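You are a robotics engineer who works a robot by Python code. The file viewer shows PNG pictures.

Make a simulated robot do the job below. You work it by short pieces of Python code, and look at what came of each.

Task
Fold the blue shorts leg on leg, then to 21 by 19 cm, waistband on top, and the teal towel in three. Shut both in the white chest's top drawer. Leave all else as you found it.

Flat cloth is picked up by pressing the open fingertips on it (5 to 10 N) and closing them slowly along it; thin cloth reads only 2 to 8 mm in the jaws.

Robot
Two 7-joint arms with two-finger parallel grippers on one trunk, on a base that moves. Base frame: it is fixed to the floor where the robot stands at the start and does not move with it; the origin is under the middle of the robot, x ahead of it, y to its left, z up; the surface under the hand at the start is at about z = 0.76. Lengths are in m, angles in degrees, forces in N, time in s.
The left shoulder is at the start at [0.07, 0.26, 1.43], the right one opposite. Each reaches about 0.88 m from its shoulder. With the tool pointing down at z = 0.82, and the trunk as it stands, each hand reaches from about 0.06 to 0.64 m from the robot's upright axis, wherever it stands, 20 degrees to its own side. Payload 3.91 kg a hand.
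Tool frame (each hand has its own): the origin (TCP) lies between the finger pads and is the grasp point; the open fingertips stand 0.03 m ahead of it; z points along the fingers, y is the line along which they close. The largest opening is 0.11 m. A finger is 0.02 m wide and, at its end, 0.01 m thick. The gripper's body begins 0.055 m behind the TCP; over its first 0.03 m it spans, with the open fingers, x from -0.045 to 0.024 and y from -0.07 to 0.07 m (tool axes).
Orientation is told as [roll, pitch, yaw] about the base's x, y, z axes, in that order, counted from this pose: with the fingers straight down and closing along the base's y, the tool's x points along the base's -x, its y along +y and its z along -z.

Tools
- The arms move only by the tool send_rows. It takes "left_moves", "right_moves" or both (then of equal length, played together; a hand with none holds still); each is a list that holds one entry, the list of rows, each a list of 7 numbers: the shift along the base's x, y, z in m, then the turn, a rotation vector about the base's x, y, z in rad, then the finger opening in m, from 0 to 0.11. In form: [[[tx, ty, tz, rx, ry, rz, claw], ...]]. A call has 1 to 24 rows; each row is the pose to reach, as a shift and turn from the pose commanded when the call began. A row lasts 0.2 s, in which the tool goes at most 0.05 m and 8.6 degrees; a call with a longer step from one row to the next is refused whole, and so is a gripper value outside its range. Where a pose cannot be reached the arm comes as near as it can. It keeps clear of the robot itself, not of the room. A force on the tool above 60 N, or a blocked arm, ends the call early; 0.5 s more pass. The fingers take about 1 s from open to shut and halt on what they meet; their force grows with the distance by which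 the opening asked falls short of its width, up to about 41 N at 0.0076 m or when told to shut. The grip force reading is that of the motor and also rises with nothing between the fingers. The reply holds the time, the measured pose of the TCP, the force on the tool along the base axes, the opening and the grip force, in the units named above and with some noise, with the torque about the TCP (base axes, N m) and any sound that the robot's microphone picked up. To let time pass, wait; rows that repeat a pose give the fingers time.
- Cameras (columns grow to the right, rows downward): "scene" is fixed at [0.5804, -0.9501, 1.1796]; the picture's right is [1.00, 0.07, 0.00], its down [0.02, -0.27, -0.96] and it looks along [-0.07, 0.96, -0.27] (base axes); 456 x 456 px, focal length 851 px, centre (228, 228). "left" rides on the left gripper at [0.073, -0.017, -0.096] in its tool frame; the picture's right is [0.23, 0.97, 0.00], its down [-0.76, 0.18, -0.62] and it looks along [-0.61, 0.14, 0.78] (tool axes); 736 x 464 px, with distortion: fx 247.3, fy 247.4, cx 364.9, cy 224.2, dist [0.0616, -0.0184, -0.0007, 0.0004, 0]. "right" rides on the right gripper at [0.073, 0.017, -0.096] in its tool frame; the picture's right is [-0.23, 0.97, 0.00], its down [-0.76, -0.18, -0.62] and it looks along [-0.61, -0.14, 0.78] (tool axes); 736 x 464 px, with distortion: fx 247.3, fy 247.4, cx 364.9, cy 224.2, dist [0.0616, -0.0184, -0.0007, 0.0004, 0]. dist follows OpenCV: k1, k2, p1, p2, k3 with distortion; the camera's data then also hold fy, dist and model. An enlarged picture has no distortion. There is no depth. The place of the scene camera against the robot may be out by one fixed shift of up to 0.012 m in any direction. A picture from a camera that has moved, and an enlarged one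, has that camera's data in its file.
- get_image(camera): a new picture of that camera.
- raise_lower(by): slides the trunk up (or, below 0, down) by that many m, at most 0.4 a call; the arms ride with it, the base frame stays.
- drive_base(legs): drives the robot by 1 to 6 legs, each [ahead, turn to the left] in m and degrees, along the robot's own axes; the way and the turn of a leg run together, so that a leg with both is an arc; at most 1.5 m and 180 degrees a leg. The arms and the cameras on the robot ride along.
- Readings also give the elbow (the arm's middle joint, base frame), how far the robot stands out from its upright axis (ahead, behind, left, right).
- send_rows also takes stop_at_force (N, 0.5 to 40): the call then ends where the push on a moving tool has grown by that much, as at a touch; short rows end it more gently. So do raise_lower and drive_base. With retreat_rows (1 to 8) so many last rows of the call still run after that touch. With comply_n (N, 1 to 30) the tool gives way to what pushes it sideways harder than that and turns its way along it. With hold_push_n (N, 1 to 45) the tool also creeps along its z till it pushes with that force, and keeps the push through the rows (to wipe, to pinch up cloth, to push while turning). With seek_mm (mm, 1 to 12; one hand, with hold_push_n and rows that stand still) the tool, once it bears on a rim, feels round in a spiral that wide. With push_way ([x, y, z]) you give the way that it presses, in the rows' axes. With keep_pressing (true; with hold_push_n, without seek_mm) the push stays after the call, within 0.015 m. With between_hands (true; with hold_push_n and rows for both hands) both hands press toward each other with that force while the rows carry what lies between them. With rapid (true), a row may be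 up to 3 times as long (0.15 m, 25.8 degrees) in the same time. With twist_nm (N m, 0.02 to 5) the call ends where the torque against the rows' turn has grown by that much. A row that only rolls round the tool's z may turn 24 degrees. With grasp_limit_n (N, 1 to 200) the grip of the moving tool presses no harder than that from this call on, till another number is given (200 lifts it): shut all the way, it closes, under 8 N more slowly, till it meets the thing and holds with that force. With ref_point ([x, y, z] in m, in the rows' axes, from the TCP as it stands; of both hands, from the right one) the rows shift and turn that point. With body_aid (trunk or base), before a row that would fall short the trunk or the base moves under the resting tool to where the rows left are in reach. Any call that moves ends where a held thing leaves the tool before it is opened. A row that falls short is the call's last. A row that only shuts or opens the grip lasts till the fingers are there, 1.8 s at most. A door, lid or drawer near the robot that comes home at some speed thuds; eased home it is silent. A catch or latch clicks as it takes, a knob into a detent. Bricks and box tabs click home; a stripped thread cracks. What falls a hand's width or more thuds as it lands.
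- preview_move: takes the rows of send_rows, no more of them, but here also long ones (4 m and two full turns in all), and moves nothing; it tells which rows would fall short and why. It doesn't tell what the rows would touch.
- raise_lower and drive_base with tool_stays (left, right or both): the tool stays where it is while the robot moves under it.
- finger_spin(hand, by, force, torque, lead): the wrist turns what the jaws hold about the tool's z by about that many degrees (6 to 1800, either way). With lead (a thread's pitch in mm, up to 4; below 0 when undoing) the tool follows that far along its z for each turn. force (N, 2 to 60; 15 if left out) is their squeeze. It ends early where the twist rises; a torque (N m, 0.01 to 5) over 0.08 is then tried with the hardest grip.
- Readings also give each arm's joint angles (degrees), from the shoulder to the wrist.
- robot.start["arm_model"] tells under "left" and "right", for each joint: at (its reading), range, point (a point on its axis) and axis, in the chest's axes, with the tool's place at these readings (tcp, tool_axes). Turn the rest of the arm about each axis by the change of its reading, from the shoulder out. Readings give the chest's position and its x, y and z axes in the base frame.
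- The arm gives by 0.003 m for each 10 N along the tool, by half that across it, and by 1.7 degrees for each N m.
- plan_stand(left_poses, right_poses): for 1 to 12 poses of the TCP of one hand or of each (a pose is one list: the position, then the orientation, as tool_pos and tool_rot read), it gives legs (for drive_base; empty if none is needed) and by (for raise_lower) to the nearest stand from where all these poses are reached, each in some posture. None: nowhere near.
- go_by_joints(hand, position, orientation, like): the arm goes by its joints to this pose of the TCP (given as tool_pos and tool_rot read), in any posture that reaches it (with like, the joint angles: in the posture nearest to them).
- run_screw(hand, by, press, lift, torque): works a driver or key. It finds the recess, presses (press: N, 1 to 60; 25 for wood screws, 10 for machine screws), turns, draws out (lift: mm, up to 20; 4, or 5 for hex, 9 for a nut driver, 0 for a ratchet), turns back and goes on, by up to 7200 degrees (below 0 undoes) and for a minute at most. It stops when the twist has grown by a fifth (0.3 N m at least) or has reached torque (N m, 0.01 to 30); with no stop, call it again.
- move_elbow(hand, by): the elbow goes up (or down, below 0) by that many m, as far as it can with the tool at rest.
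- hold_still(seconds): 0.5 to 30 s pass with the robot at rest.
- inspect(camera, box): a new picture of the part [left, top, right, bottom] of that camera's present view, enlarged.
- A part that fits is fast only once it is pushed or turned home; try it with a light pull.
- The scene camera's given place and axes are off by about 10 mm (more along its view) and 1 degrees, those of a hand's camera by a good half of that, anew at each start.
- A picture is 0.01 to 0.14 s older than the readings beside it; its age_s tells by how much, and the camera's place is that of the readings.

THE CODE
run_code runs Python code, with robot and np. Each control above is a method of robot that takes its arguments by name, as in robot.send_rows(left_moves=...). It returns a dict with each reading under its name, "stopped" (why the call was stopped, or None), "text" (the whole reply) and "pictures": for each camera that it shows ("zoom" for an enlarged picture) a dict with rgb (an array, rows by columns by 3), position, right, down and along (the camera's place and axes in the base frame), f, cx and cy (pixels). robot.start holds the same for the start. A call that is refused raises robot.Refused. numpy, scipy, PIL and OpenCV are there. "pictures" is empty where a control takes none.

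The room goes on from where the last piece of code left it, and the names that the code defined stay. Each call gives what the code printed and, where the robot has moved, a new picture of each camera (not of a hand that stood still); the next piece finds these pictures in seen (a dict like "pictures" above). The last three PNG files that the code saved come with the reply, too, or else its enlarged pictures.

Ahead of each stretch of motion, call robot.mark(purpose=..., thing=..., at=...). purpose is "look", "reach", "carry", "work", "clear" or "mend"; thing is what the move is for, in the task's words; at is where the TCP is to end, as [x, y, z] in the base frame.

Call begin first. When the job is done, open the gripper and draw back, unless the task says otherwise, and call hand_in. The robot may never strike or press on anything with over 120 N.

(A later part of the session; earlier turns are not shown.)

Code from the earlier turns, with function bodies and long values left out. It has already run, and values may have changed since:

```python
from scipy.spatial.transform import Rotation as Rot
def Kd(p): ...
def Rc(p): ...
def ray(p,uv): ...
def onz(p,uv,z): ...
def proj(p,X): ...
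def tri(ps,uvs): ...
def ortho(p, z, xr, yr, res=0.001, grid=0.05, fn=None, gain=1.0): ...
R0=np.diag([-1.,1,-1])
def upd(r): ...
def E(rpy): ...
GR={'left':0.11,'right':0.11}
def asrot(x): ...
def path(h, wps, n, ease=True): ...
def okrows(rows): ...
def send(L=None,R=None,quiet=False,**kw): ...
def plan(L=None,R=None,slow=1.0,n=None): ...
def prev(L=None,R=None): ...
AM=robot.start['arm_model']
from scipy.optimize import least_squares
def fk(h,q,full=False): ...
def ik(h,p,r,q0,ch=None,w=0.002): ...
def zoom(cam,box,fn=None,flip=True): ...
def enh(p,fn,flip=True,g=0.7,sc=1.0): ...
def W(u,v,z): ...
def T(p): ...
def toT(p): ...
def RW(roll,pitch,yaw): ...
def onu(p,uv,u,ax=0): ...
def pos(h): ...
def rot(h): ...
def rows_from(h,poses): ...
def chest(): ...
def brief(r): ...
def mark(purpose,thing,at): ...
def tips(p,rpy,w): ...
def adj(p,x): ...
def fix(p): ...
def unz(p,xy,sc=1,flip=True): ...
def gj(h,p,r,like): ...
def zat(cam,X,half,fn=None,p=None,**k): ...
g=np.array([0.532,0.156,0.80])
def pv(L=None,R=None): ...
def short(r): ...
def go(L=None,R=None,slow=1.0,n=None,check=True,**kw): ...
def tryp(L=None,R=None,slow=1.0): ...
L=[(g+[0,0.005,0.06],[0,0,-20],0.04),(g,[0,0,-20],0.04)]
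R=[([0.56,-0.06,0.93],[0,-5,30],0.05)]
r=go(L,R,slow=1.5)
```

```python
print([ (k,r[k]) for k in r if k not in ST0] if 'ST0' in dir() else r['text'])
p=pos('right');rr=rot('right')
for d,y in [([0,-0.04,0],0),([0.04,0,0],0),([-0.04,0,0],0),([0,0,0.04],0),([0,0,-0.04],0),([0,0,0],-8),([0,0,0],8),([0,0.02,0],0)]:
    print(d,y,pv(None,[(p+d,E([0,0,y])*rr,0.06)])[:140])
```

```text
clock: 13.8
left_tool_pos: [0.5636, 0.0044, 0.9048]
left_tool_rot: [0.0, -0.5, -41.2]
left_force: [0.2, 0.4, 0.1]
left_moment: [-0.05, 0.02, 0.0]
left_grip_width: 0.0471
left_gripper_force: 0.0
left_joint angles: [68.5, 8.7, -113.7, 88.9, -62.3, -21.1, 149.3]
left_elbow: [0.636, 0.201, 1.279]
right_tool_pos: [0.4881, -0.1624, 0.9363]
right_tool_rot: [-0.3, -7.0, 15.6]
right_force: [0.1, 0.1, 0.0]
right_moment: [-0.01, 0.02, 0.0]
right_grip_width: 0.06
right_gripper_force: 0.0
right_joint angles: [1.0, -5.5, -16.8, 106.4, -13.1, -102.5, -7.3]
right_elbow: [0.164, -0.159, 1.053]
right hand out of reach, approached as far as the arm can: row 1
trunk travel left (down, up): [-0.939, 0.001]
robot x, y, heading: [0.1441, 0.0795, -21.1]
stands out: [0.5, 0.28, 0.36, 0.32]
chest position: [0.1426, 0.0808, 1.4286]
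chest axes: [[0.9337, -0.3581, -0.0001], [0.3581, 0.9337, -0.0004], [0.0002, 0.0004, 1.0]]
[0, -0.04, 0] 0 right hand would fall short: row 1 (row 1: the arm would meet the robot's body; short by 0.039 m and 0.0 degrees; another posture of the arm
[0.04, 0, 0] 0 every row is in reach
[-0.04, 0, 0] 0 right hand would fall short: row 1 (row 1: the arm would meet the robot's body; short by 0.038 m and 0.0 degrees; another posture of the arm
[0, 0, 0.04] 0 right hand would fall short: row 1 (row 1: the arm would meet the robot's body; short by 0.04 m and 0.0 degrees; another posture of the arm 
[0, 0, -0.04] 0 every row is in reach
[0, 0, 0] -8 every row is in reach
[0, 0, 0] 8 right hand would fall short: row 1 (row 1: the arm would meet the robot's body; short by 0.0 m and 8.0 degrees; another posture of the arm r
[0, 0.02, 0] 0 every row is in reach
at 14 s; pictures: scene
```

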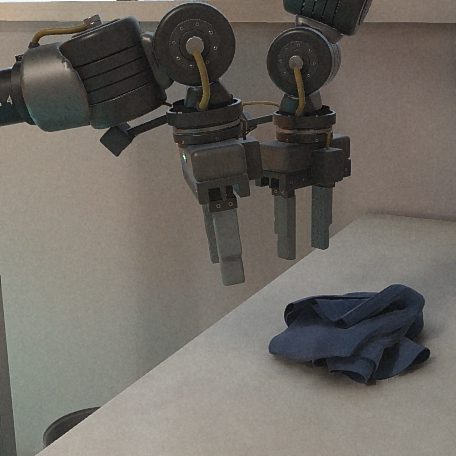

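```python
def ik2(h,p,r,q0,q2=None,ch=None):
    c,A=ch or chest(); pt=A.T@(np.array(p)-c); Rt=A.T@asrot(r).as_matrix()@R0
    rg=np.array(AM[h]['range'])
    def f(q):
        a,b=fk(h,q)
        return np.r_[(a-pt)*10,Rot.from_matrix(b@Rt.T).as_rotvec()*2,(q[1]-q2)*0.0005]
    s=least_squares(f,np.clip(q0,rg[:,0]+1,rg[:,1]-1),bounds=(rg[:,0],rg[:,1]),x_scale=50)
    a,b,pts=fk(h,s.x,True)
    return s.x,np.linalg.norm(a-pt),np.degrees(Rot.from_matrix(b@Rt.T).magnitude()),A@pts[3]+c
for q2 in(10,20,30): print(*ik2('right',[0.56,-0.06,0.92],[0,-5,30],[15,25,-45,100,0,-100,25],q2))
qR=ik2('right',[0.56,-0.06,0.92],[0,-5,30],[15,25,-45,100,0,-100,25],25)[0]
mark('reach','blue shorts',[0.56,-0.06,0.92])
gj('right',[0.56,-0.06,0.92],[0,-5,30],qR)
mark('reach','blue shorts',g-[0,0,0.018])
r=go(L,None,slow=1.5)
r=send([(g-[0,0,0.004*i],[0,0,-20],0.04) for i in range(1,8)],stop_at_force=5)
```

```text
[  18.004   10.     -43.342   91.899   79.605 -108.732  -66.552] 5.0930377877500384e-11 1.385517704275001e-08 [ 0.313 -0.177  1.078]
[  19.398   10.763  -45.981   90.965   84.    -110.093  -68.641] 6.38591218342134e-06 0.0011983586094224937 [ 0.32  -0.181  1.081]
[  19.4     10.766  -45.986   90.967   84.    -110.096  -68.636] 1.3296169872234808e-05 0.0024949537585246943 [ 0.32  -0.181  1.081]
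t=16.1 stop=None
  left p=[0.524 0.208 0.905] r=[ -0.   -0.4 -20. ] F=[ 0.1 -0.1  0.2] w=0.0471 gf=0.2 q=[  68    9 -114   89  -62  -21  149]
  right p=[ 0.561 -0.059  0.92 ] r=[ 0.  -5.  29.9] F=[ 0.2  0.2 -0.1] w=0.06 gf=0.1 q=[  15    8  -37   94   68 -106  -60]
t=17.3 stop=None
  left p=[0.532 0.156 0.8  ] r=[  0.1   0.4 -20.1] F=[0.  0.2 1.6] w=0.04 gf=0.0 q=[  57   -4 -118   57  -52  -15  134]
  right p=[ 0.561 -0.06   0.92 ] r=[ 0.  -5.  29.9] F=[ 0.4 -0.1 -0.1] w=0.06 gf=0.1 q=[  15    8  -37   94   68 -106  -60]
t=18.4 stop=stopped in row 3 (left hand): the force on the tool changed by as much as was asked; the commanded pose now lies on the row's line, as far along as the tool got
  left p=[0.532 0.156 0.797] r=[  0.2  -0.2 -19.9] F=[-0.   0.6  3.5] w=0.04 gf=0.4 q=[  57   -5 -120   57  -51  -14  135]
  right p=[ 0.56  -0.059  0.92 ] r=[ 0.  -5.  29.9] F=[0.1 0.1 0.3] w=0.06 gf=0.1 q=[  15    8  -37   94   68 -106  -60]
at 18 s; pictures: scene, right, left
```

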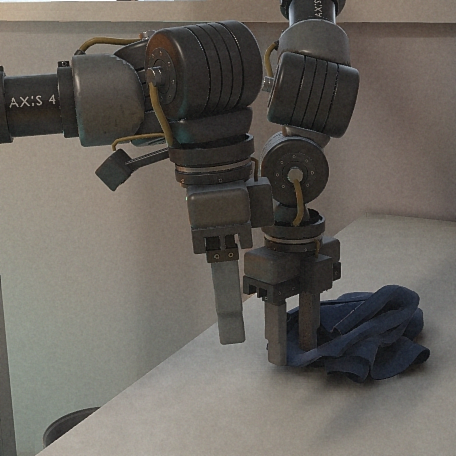

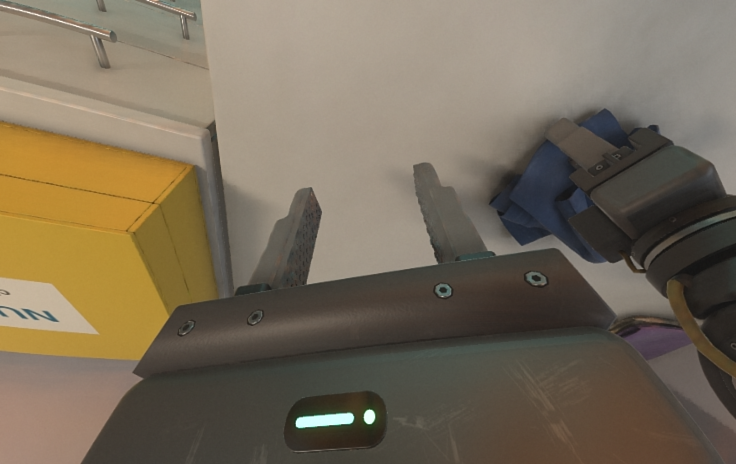

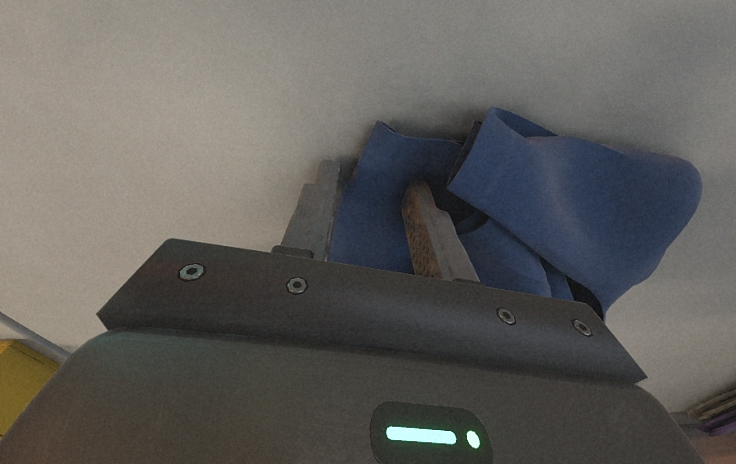

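```python
def pinch(hands,F=6,nc=7,pre=2,**kw):
    a={}
    for h in hands:
        g0=GR[h]
        a[h+'_moves']=[[[0,0,0,0,0,0,float(x)] for x in [g0]*pre+list(np.linspace(g0,0,nc+1)[1:])+[0]]]
    r=upd(robot.send_rows(**a,hold_push_n=F,**kw))
    for h in hands: GR[h]=0.0
    brief(r);return r
mark('work','blue shorts',pos('left'))
pinch(['left'])
mark('carry','blue shorts',[0.53,0.17,0.87])
r=go([([0.53,0.165,0.87],[0,0,-25],0)],None,slow=2)
```

```text
t=25.8 stop=None
  left p=[0.532 0.156 0.795] r=[  0.3  -0.3 -20.1] F=[-0.   1.5  5.9] w=0.0058 gf=4.7 q=[  57   -5 -120   56  -51  -14  135]
  right p=[ 0.56  -0.059  0.92 ] r=[ 0.  -5.  29.9] F=[0.3 0.1 0. ] w=0.06 gf=0.1 q=[  15    8  -37   94   68 -106  -60]
t=27.0 stop=None
  left p=[0.53  0.165 0.868] r=[ -0.4  -0.1 -25.1] F=[0.1 0.3 0. ] w=0.0029 gf=41.1 q=[  65    1 -116   76  -58  -18  140]
  right p=[ 0.561 -0.059  0.92 ] r=[ 0.  -4.9 29.9] F=[0.2 0.2 0.1] w=0.06 gf=0.0 q=[  15    8  -37   94   68 -106  -60]
at 27 s; pictures: scene, left
```

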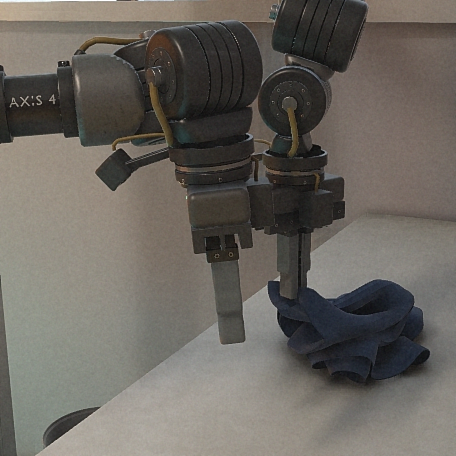

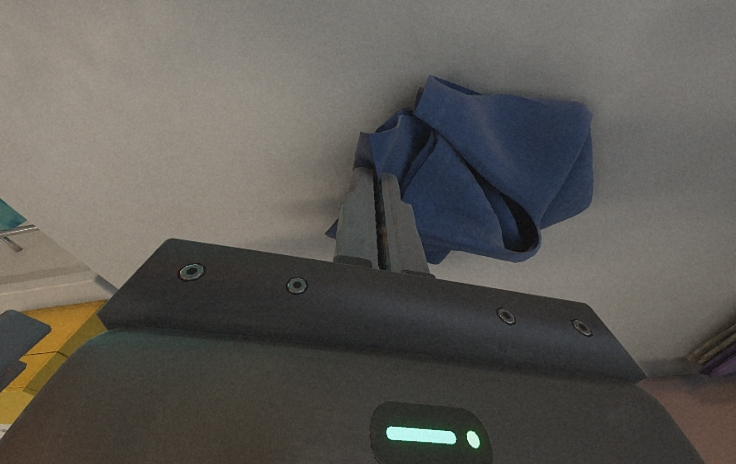

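```python
L=[([0.55,0.24,0.97],[0,0,-45],0),([0.60,0.40,0.99],[0,0,-75],0)]
mark('carry','blue shorts',L[-1][0])
r=go(L,None,slow=1.8)
z=zoom('scene',[230,140,456,400]);enh(z,'a.png',False,sc=2,g=0.6);Zs=z
Zr=zat('right',[0.6,0.25,0.82],90,'b.png',sc=1.5)
```

```text
t=29.8 stop=None
  left p=[0.6  0.4  0.99] r=[  0.3   0.3 -74.7] F=[ 0.3  0.3 -0.1] w=0.0029 gf=40.9 q=[  86   32 -124   96  -55   -7   78]
  right p=[ 0.561 -0.059  0.92 ] r=[ 0.  -4.9 29.9] F=[ 0.2  0.2 -0.1] w=0.06 gf=0.1 q=[  15    7  -36   93   68 -105  -61]
at 30 s; pictures: scene, left, a.png, b.png
```

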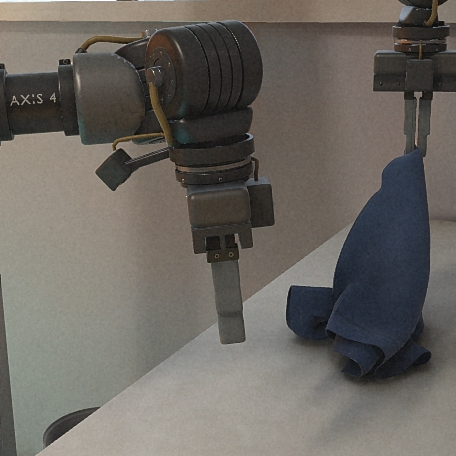

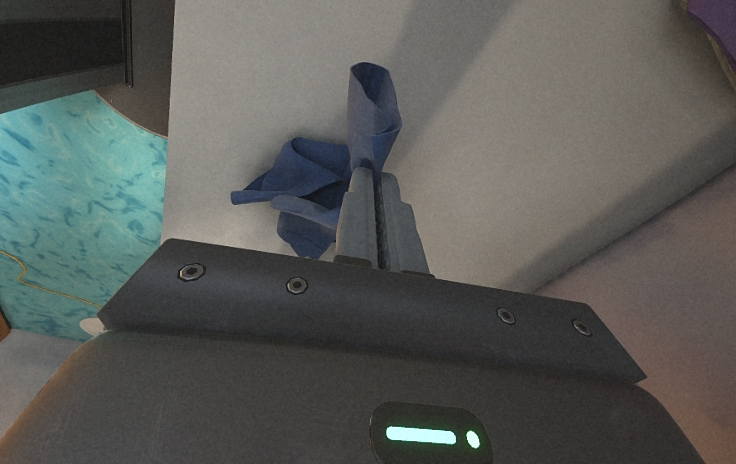

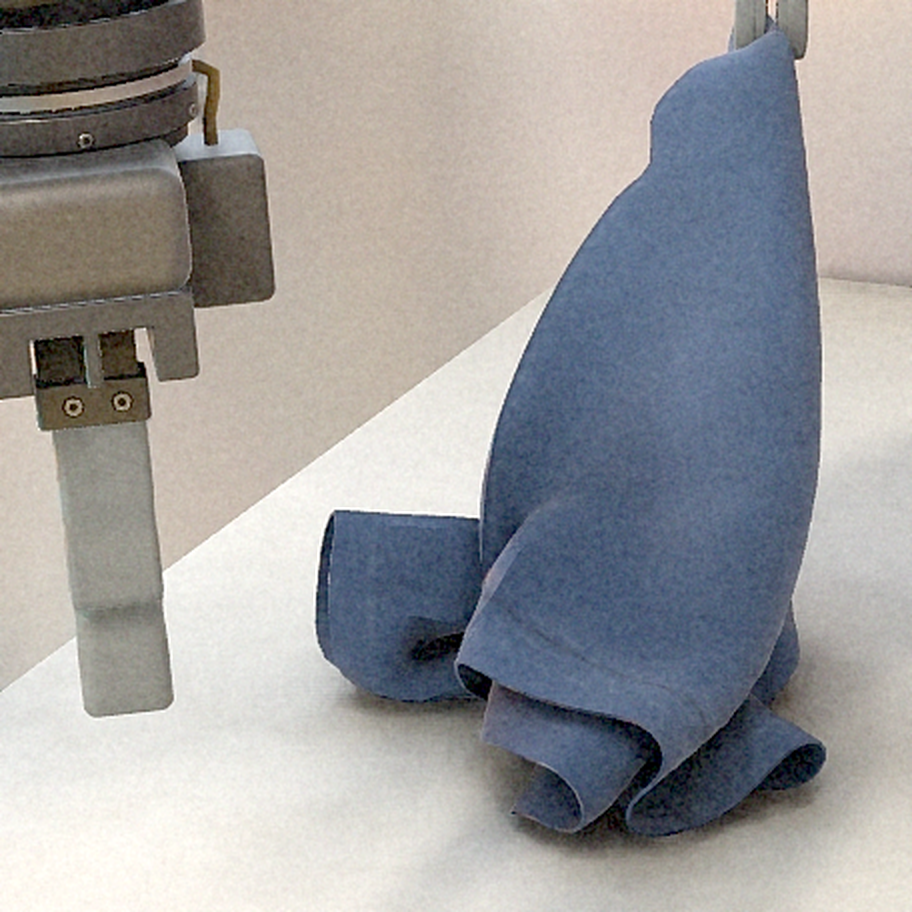

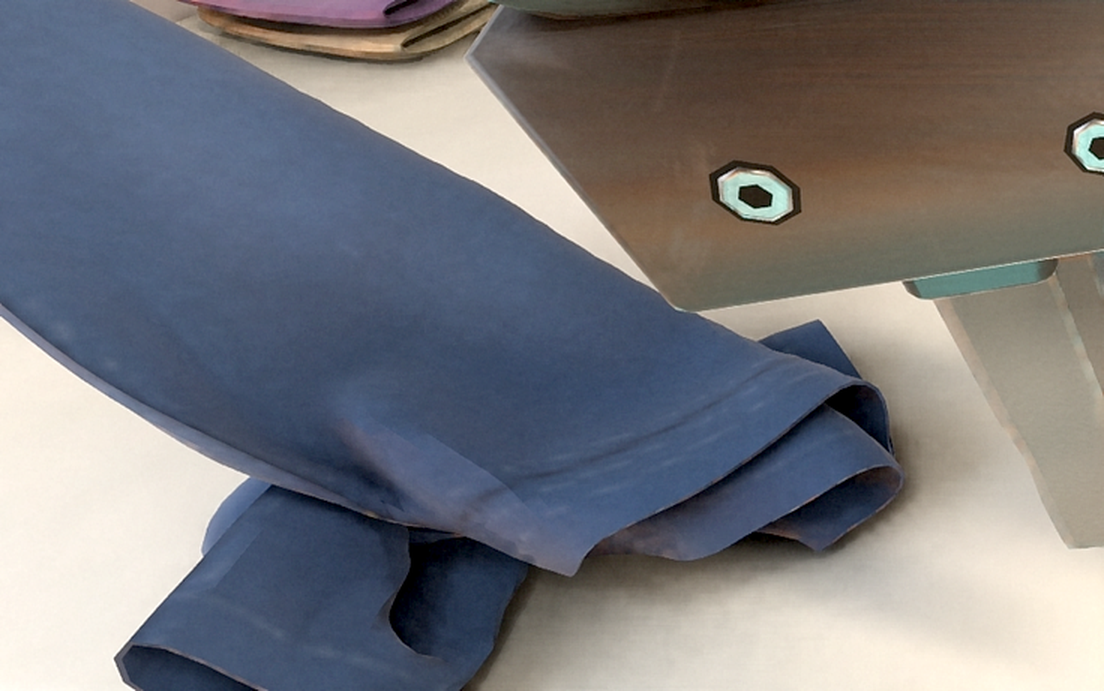

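```python
ps,pr=fix(Zs),fix(Zr)
for nm,a,b in [('fly top',(457,665),(578,565)),('W1',(655,745),(868,388)),('inner loop',(590,815),(900,480)),('far loop',(822,752),(820,322)),('A',(335,512),(125,648))]:
    print(nm,tri([ps,pr],[unz(Zs,a,2,False),unz(Zr,b,1.5)]))
z=zoom('scene',[320,285,440,405]);enh(z,'a.png',False,sc=2,g=0.5)
z=zat('right',[0.60,0.19,0.79],42);enh(z,'b.png',sc=1.5,g=0.6)
z=zoom('left',[215,110,395,270]);enh(z,'c.png',sc=1.5,g=0.6)
```

```text
fly top (array([0.561, 0.183, 0.792]), [0.0029841277616667067, 0.0029841277616666937])
W1 (array([0.638, 0.146, 0.794]), [0.0022562669190092726, 0.002256266919009375])
inner loop (array([0.622, 0.133, 0.773]), [0.003243746109042607, 0.0032437461090425324])
far loop (array([0.676, 0.206, 0.775]), [0.0015313343933594796, 0.0015313343933596223])
A (array([0.503, 0.221, 0.824]), [0.001538689662684178, 0.001538689662684])
at 30 s; pictures: a.png, b.png, c.png
```

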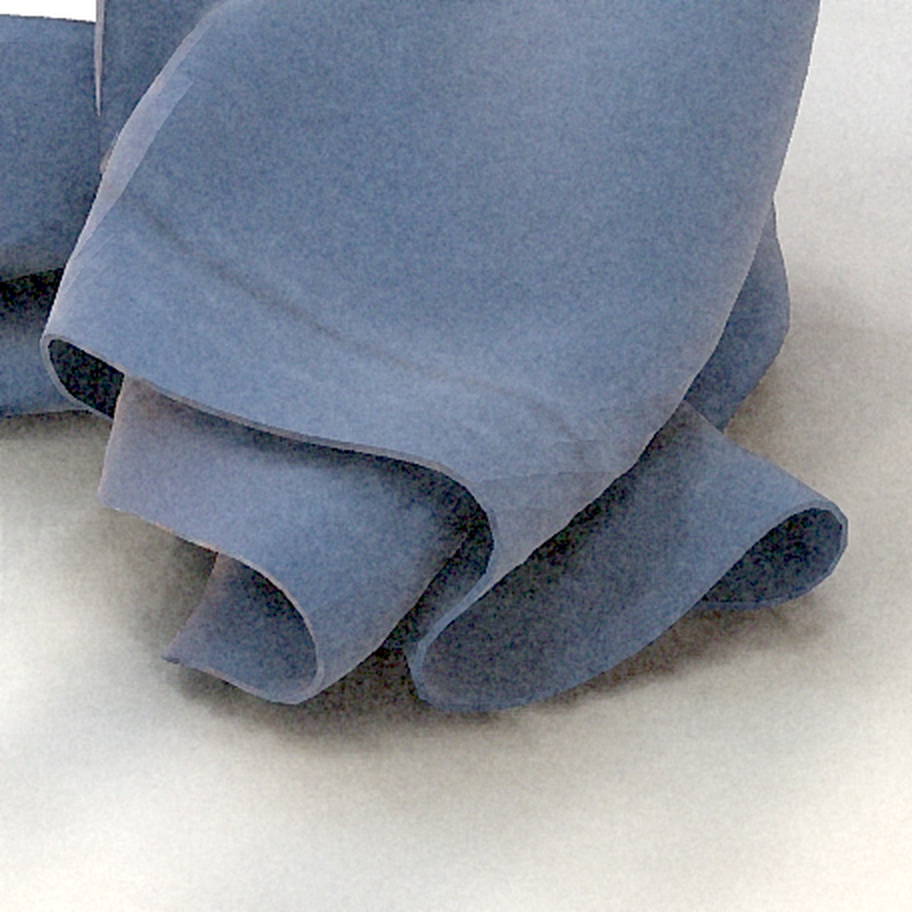

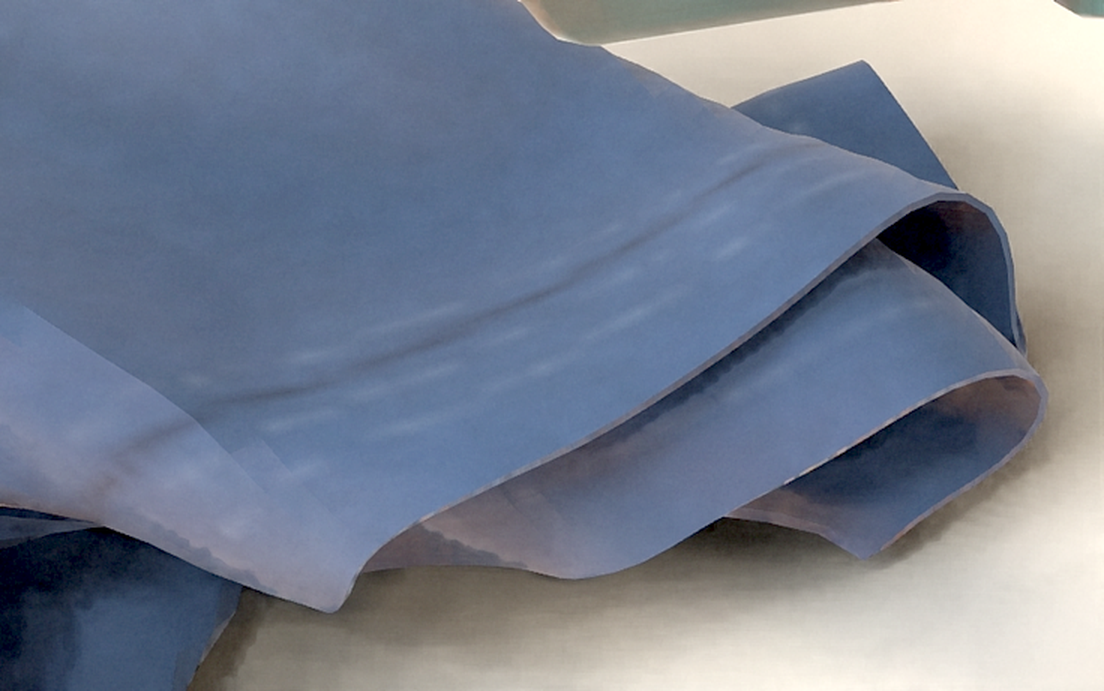

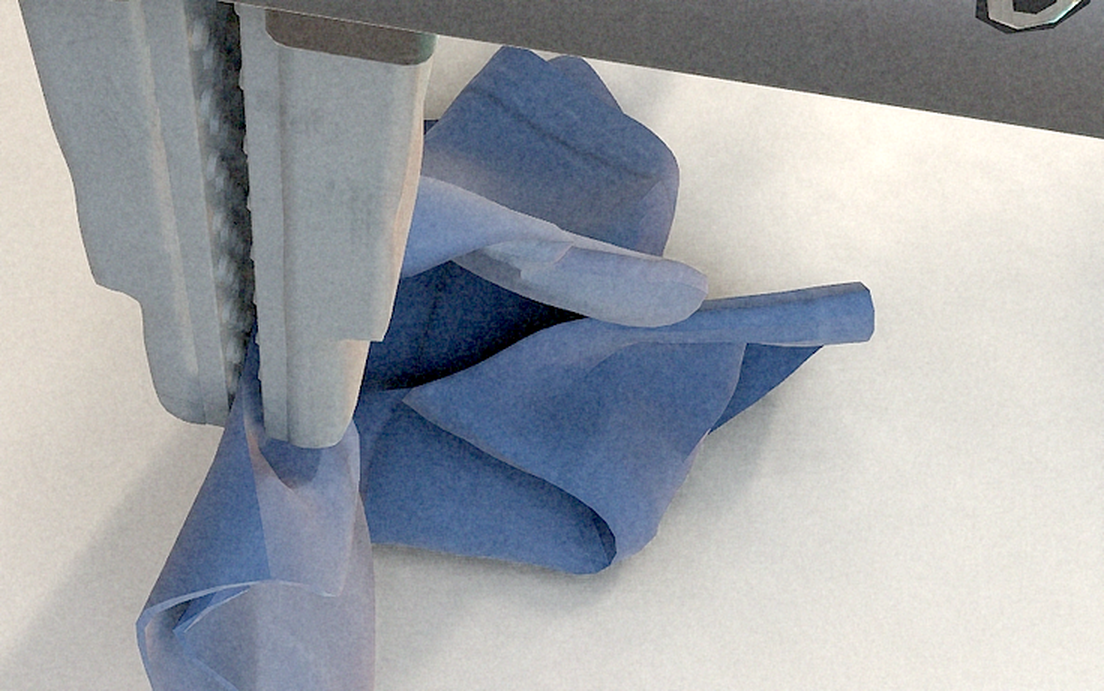

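```python
L=[([0.60,0.41,1.10],[0,0,-85],0)]
mark('carry','blue shorts',L[-1][0])
r=go(L,None,slow=2.5)
z=zoom('scene',[266,200,456,390]);enh(z,'a.png',False,sc=2,g=0.6);Zs=z
Zr=zat('right',[0.6,0.25,0.84],80,'b.png',sc=1.5)
```

```text
t=32.1 stop=None
  left p=[0.6  0.41 1.1 ] r=[ -0.2  -0.  -85.1] F=[ 0.2  0.4 -0.6] w=0.0029 gf=41.5 q=[ 100   36 -122  106  -63    1   73]
  right p=[ 0.561 -0.059  0.92 ] r=[ 0.  -4.9 29.9] F=[-0.1  0.4  0.1] w=0.06 gf=0.0 q=[  15    8  -37   93   68 -105  -61]
at 33 s; pictures: scene, left, a.png, b.png
```

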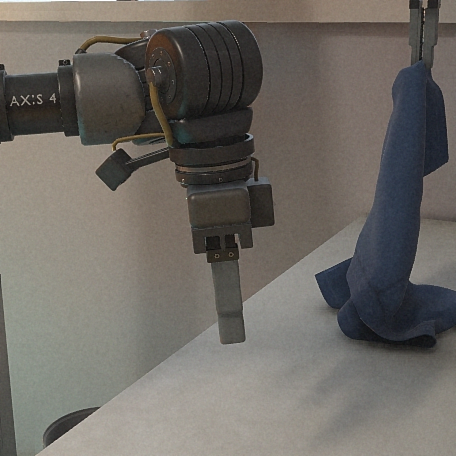

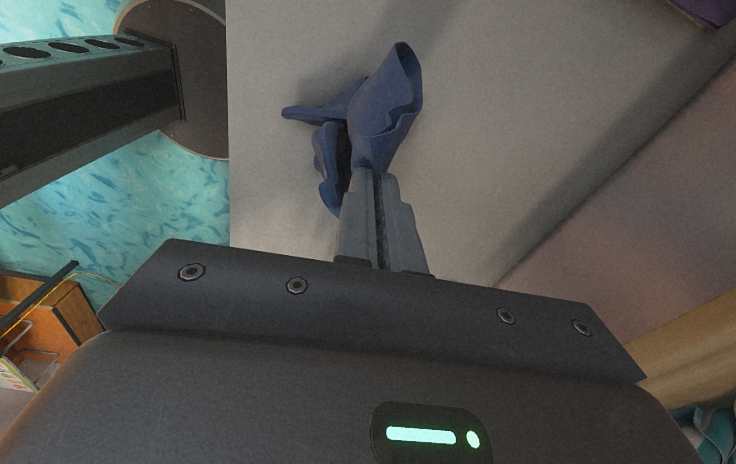

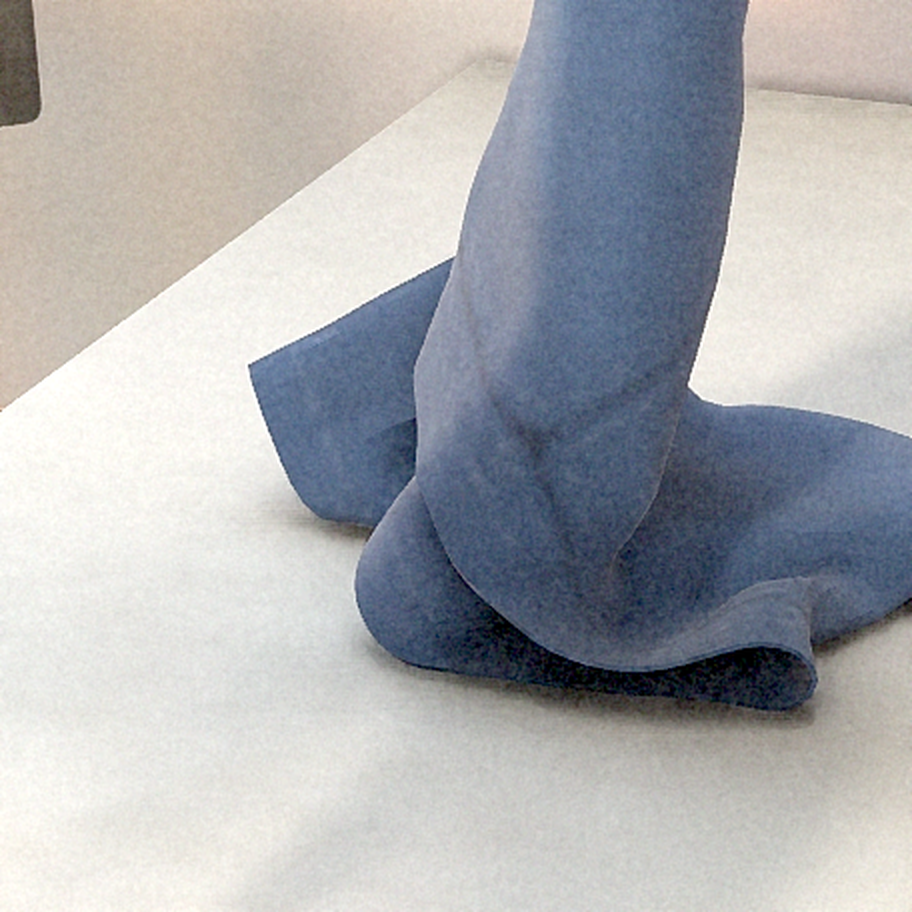

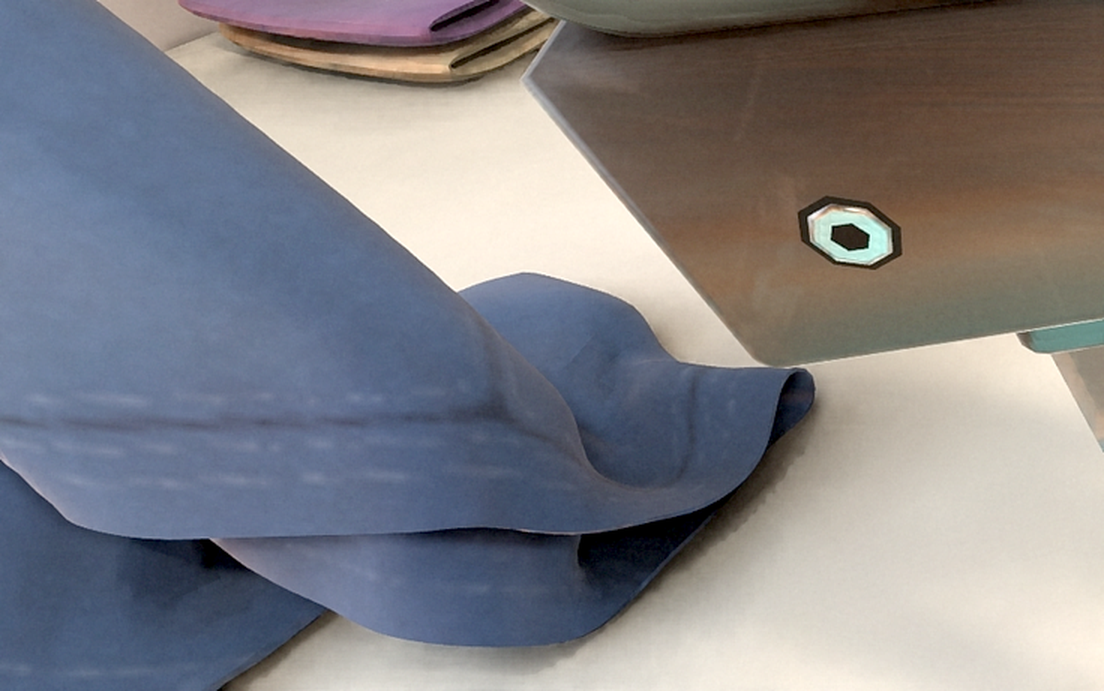

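```python
z1=zoom('scene',[335,255,445,365]);enh(z1,'a.png',False,sc=2,g=0.5)
z2=zat('right',[0.61,0.25,0.81],42);enh(z2,'b.png',sc=1.5,g=0.6)
ps,pr=fix(Zs),fix(Zr)
for nm,a,b in [('cross',(540,440),(500,412)),('loop',(812,680),(810,385)),('low',(600,668),(590,533)),('edge',(470,585),(300,536))]:
    print(nm,tri([ps,pr],[unz(Zs,a,2,False),unz(Zr,b,1.5)]))
z=zoom('left',[270,30,470,230]);enh(z,'c.png',sc=1.5,g=0.6)
```

```text
cross (array([0.6  , 0.254, 0.819]), [0.0029272767461737534, 0.0029272767461738665])
loop (array([0.67 , 0.252, 0.769]), [0.0033324729235072684, 0.0033324729235070685])
low (array([0.606, 0.295, 0.746]), [0.0007638638346414453, 0.0007638638346413454])
edge (array([0.565, 0.329, 0.763]), [0.013123662334975542, 0.013123662334975522])
at 33 s; pictures: a.png, b.png, c.png
```

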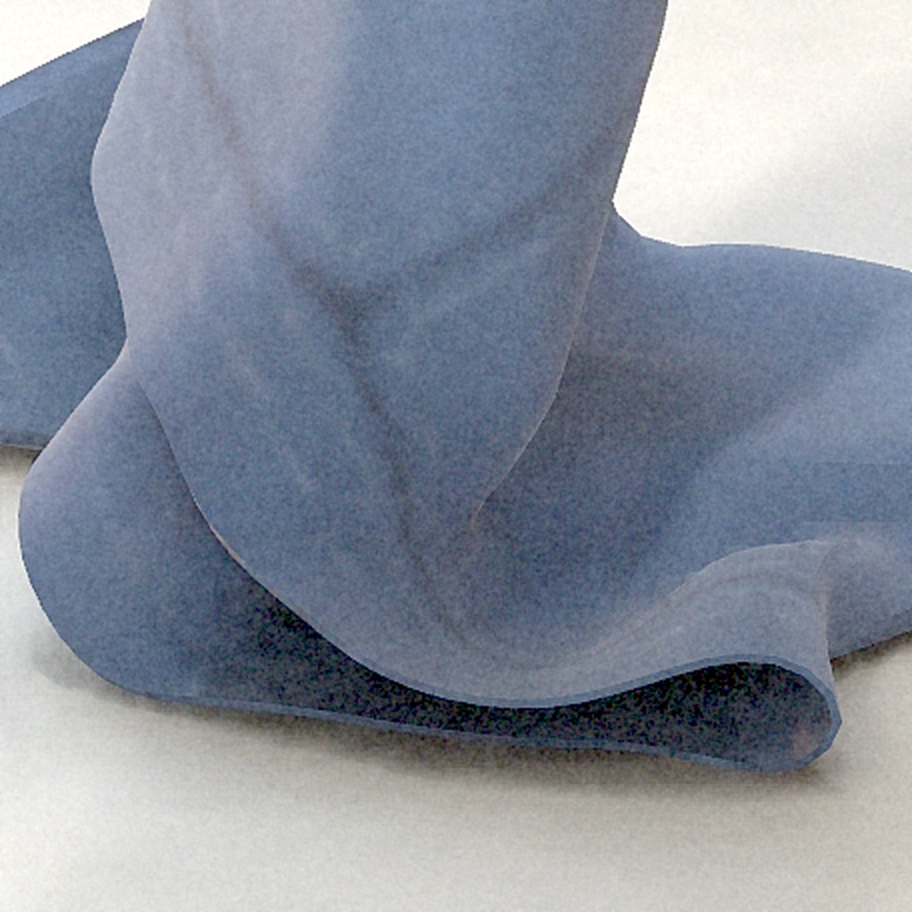

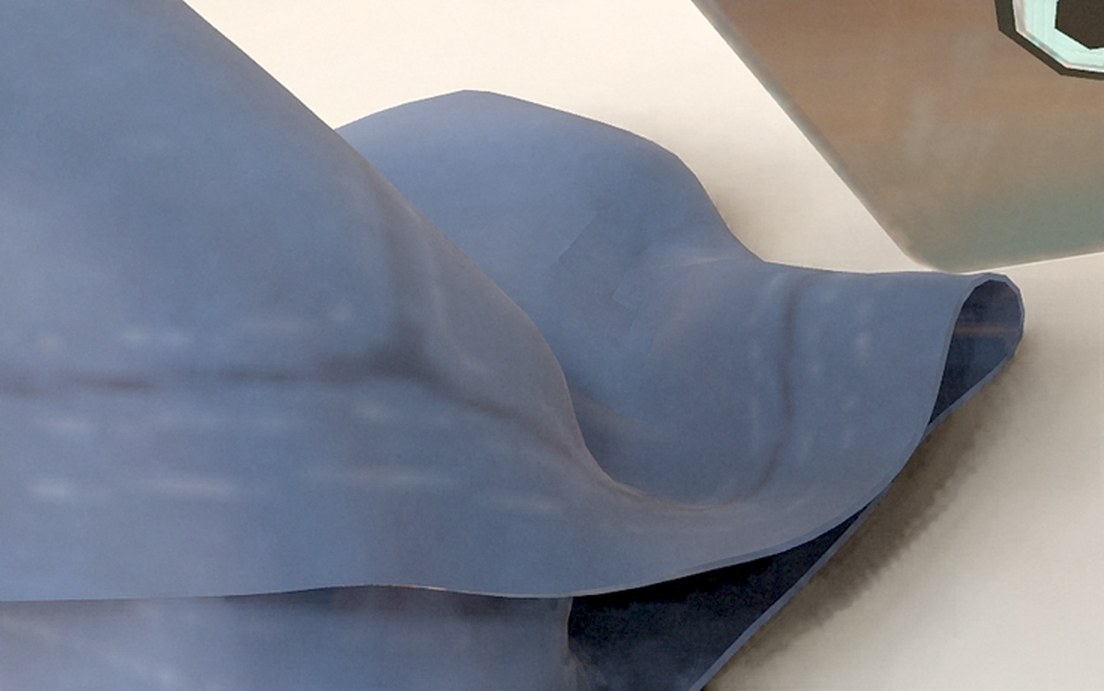

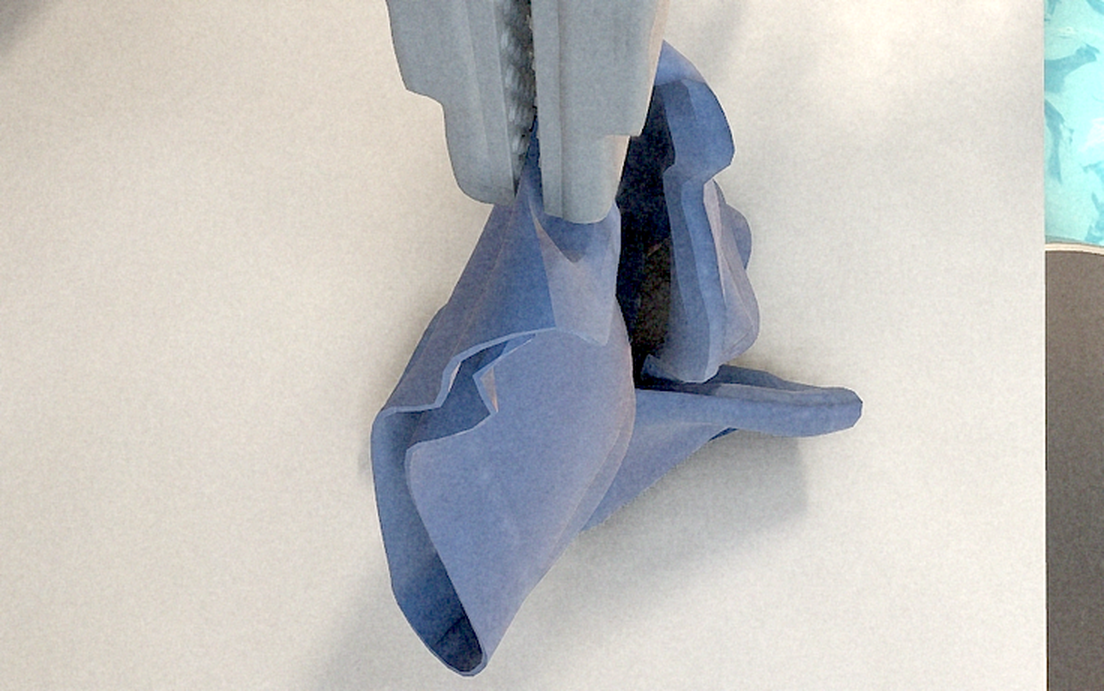

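```python
z2=zat('right',[0.57,0.33,0.88],75);enh(z2,'b.png',sc=1.5,g=0.6)
z1=zoom('scene',[216,50,456,360]);enh(z1,'a.png',False,sc=2,g=0.5)
z3=zoom('left',[275,100,365,225]);enh(z3,'c.png',sc=1.5,g=0.6)
```

```text
at 33 s; pictures: b.png, a.png, c.png
```

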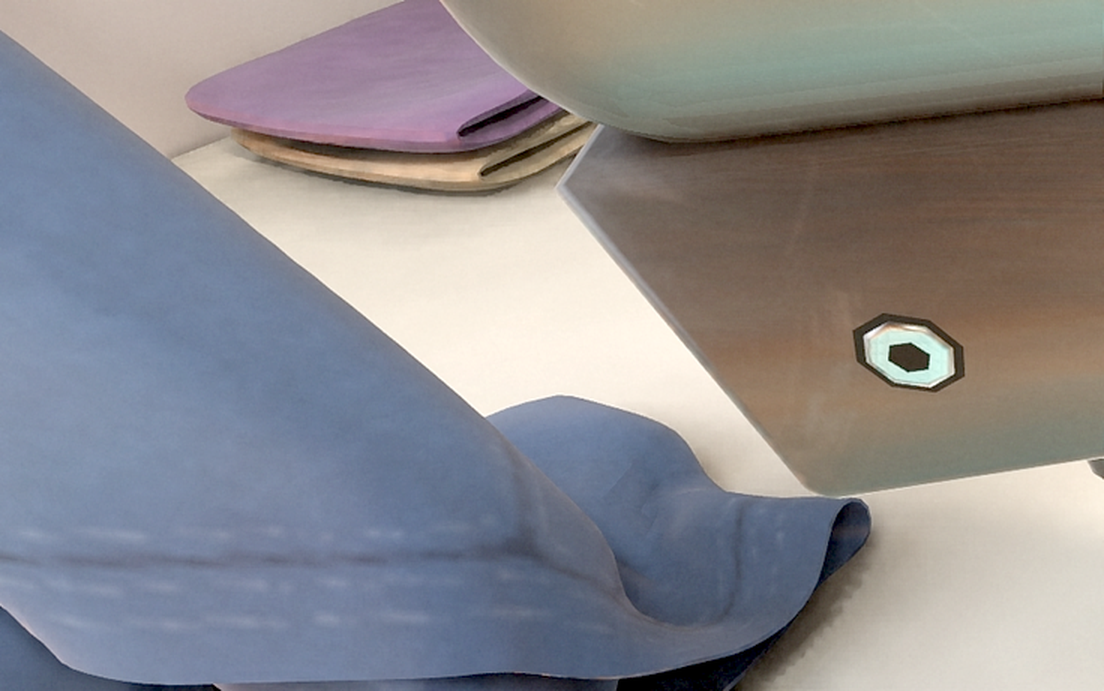

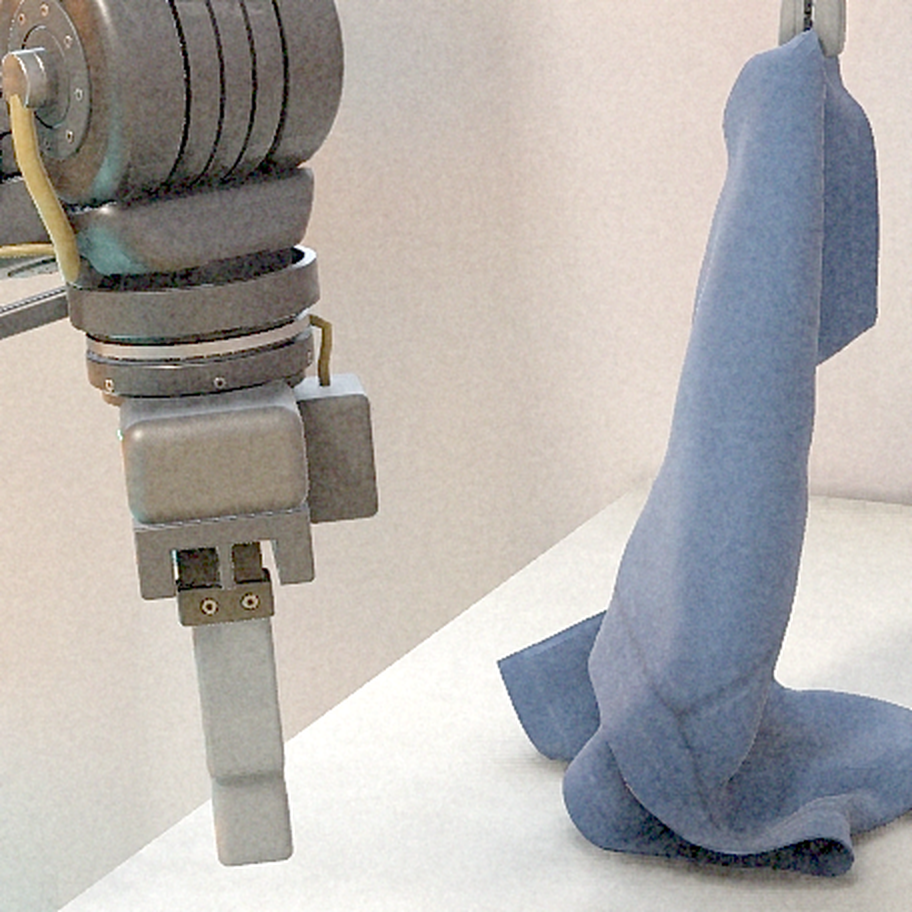

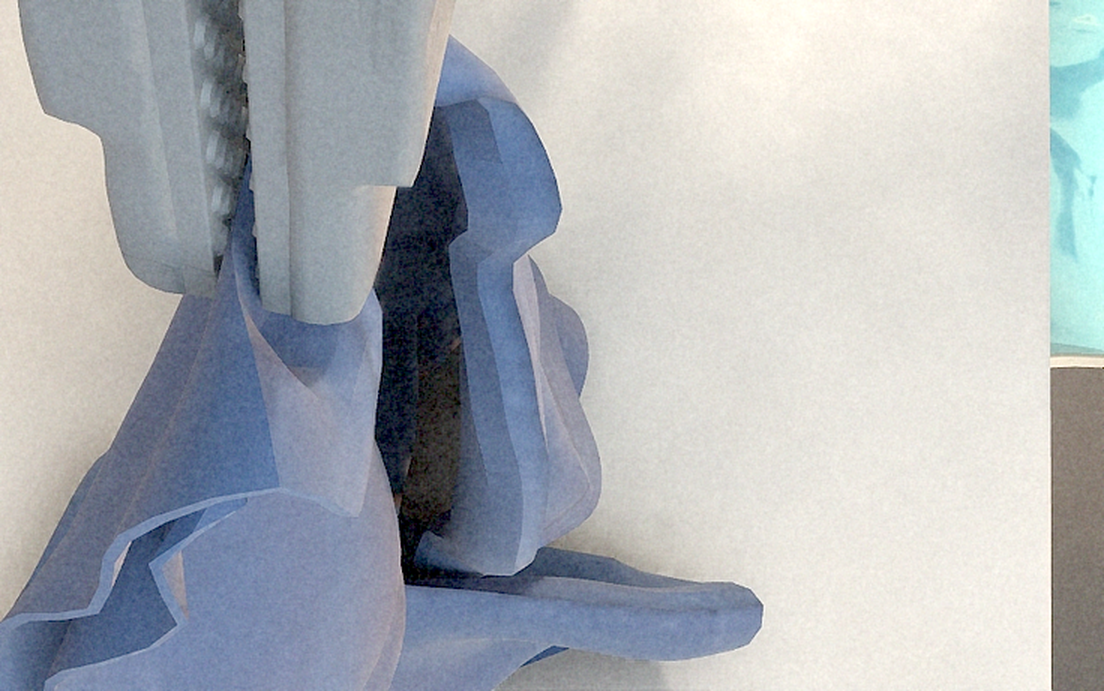

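```python
L=[([0.585,0.33,1.29],[0,-15,-75],0)]
if not tryp(L):
    L=[([0.60,0.33,1.27],[0,-10,-75],0)];tryp(L)
mark('carry','blue shorts',L[-1][0])
r=go(L,None,slow=2.0)
z=zoom('scene',[196,60,456,320]);enh(z,'a.png',False,sc=2,g=0.6);Zs=z
Zr=zat('right',[0.58,0.30,0.95],110,'b.png',sc=1.5)
```

```text
6 every row is in reach
t=35.5 stop=None
  left p=[0.585 0.33  1.29 ] r=[ -0.3 -15.2 -75.4] F=[-0.1 -0.  -1.4] w=0.0029 gf=40.5 q=[ 118   40 -107  118  -65   19   96]
  right p=[ 0.561 -0.059  0.92 ] r=[ 0.  -4.9 29.9] F=[ 0.1  0.1 -0.2] w=0.06 gf=0.1 q=[  15    8  -37   94   68 -106  -61]
at 36 s; pictures: scene, left, a.png, b.png
```

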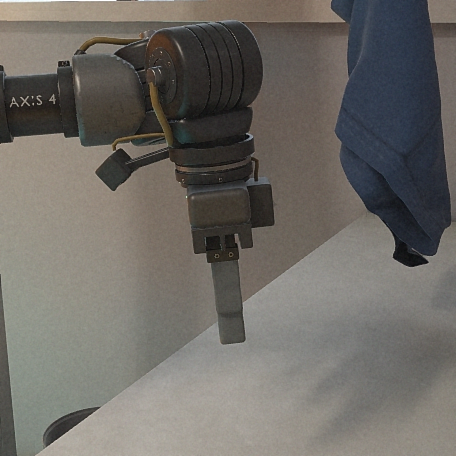

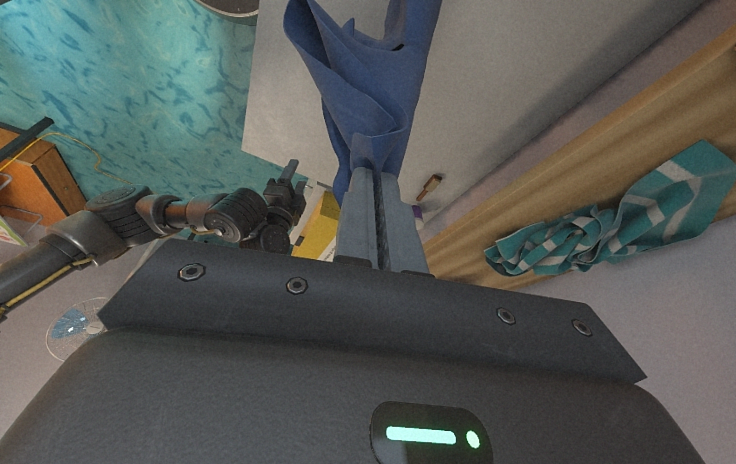

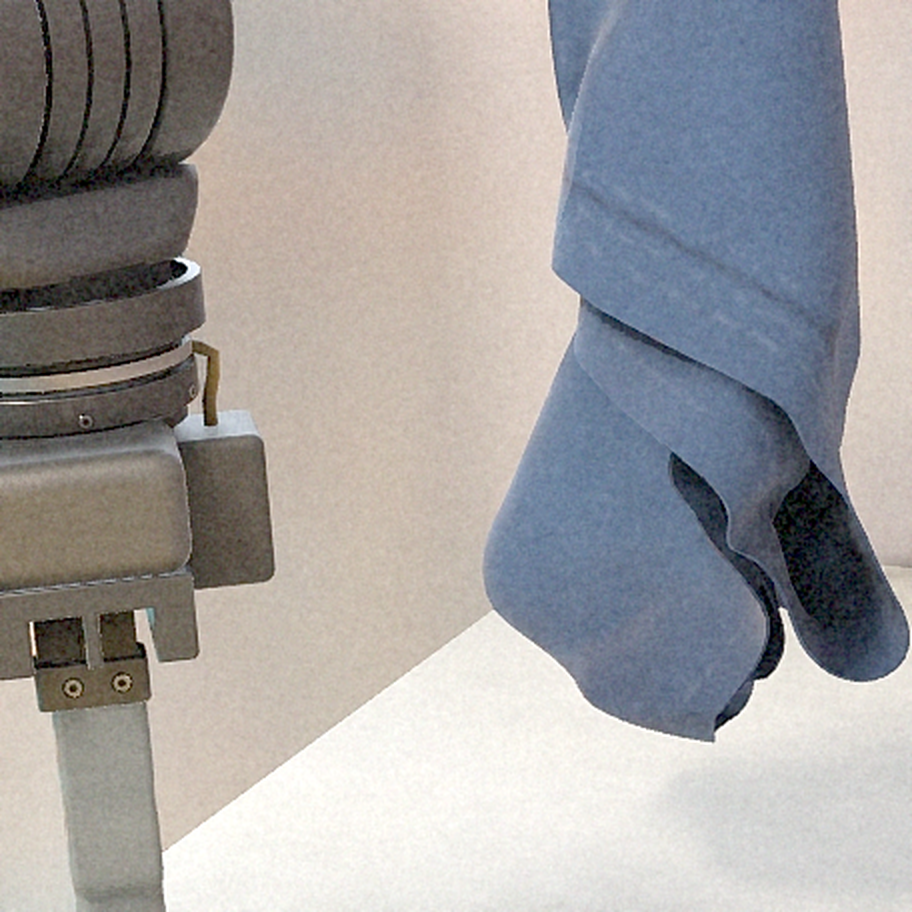

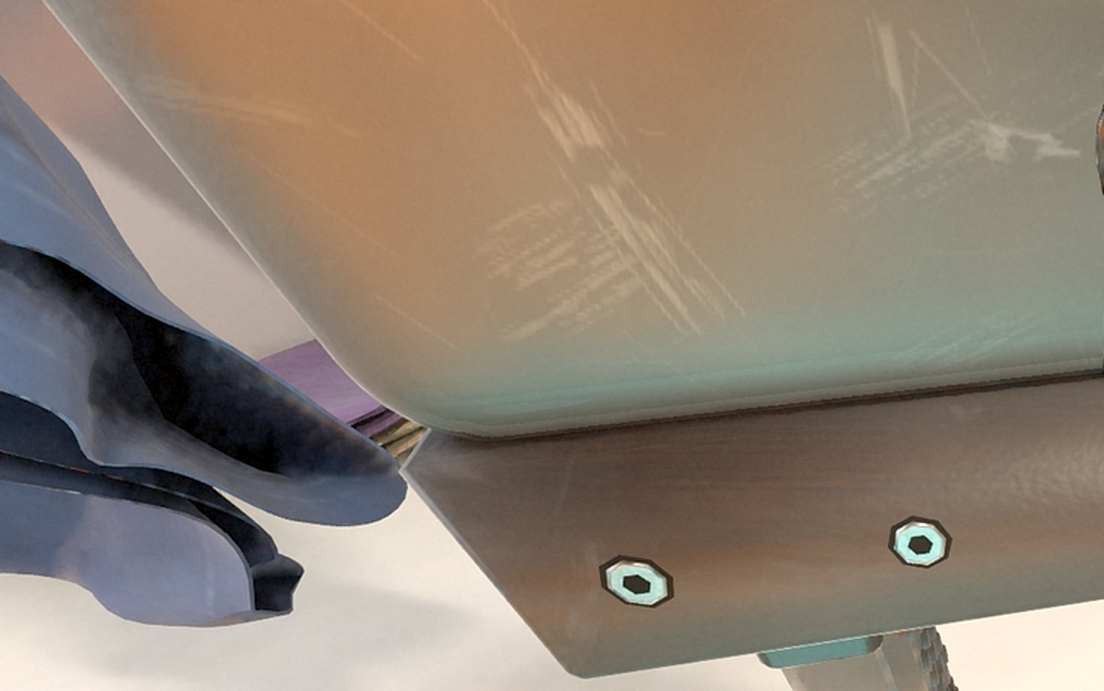

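```python
PT1=seen['left']
ZT1=zoom('left',[470,120,736,300]);enh(ZT1,'c.png',sc=1.5,g=0.8)
z=zoom('scene',[196,30,456,290]);enh(z,'a.png',False,sc=2,g=0.6);Zs=z
Zl=zoom('left',[220,0,520,230]);enh(Zl,'b.png',sc=1.5,g=0.6)
```

```text
at 41 s; pictures: c.png, a.png, b.png
```

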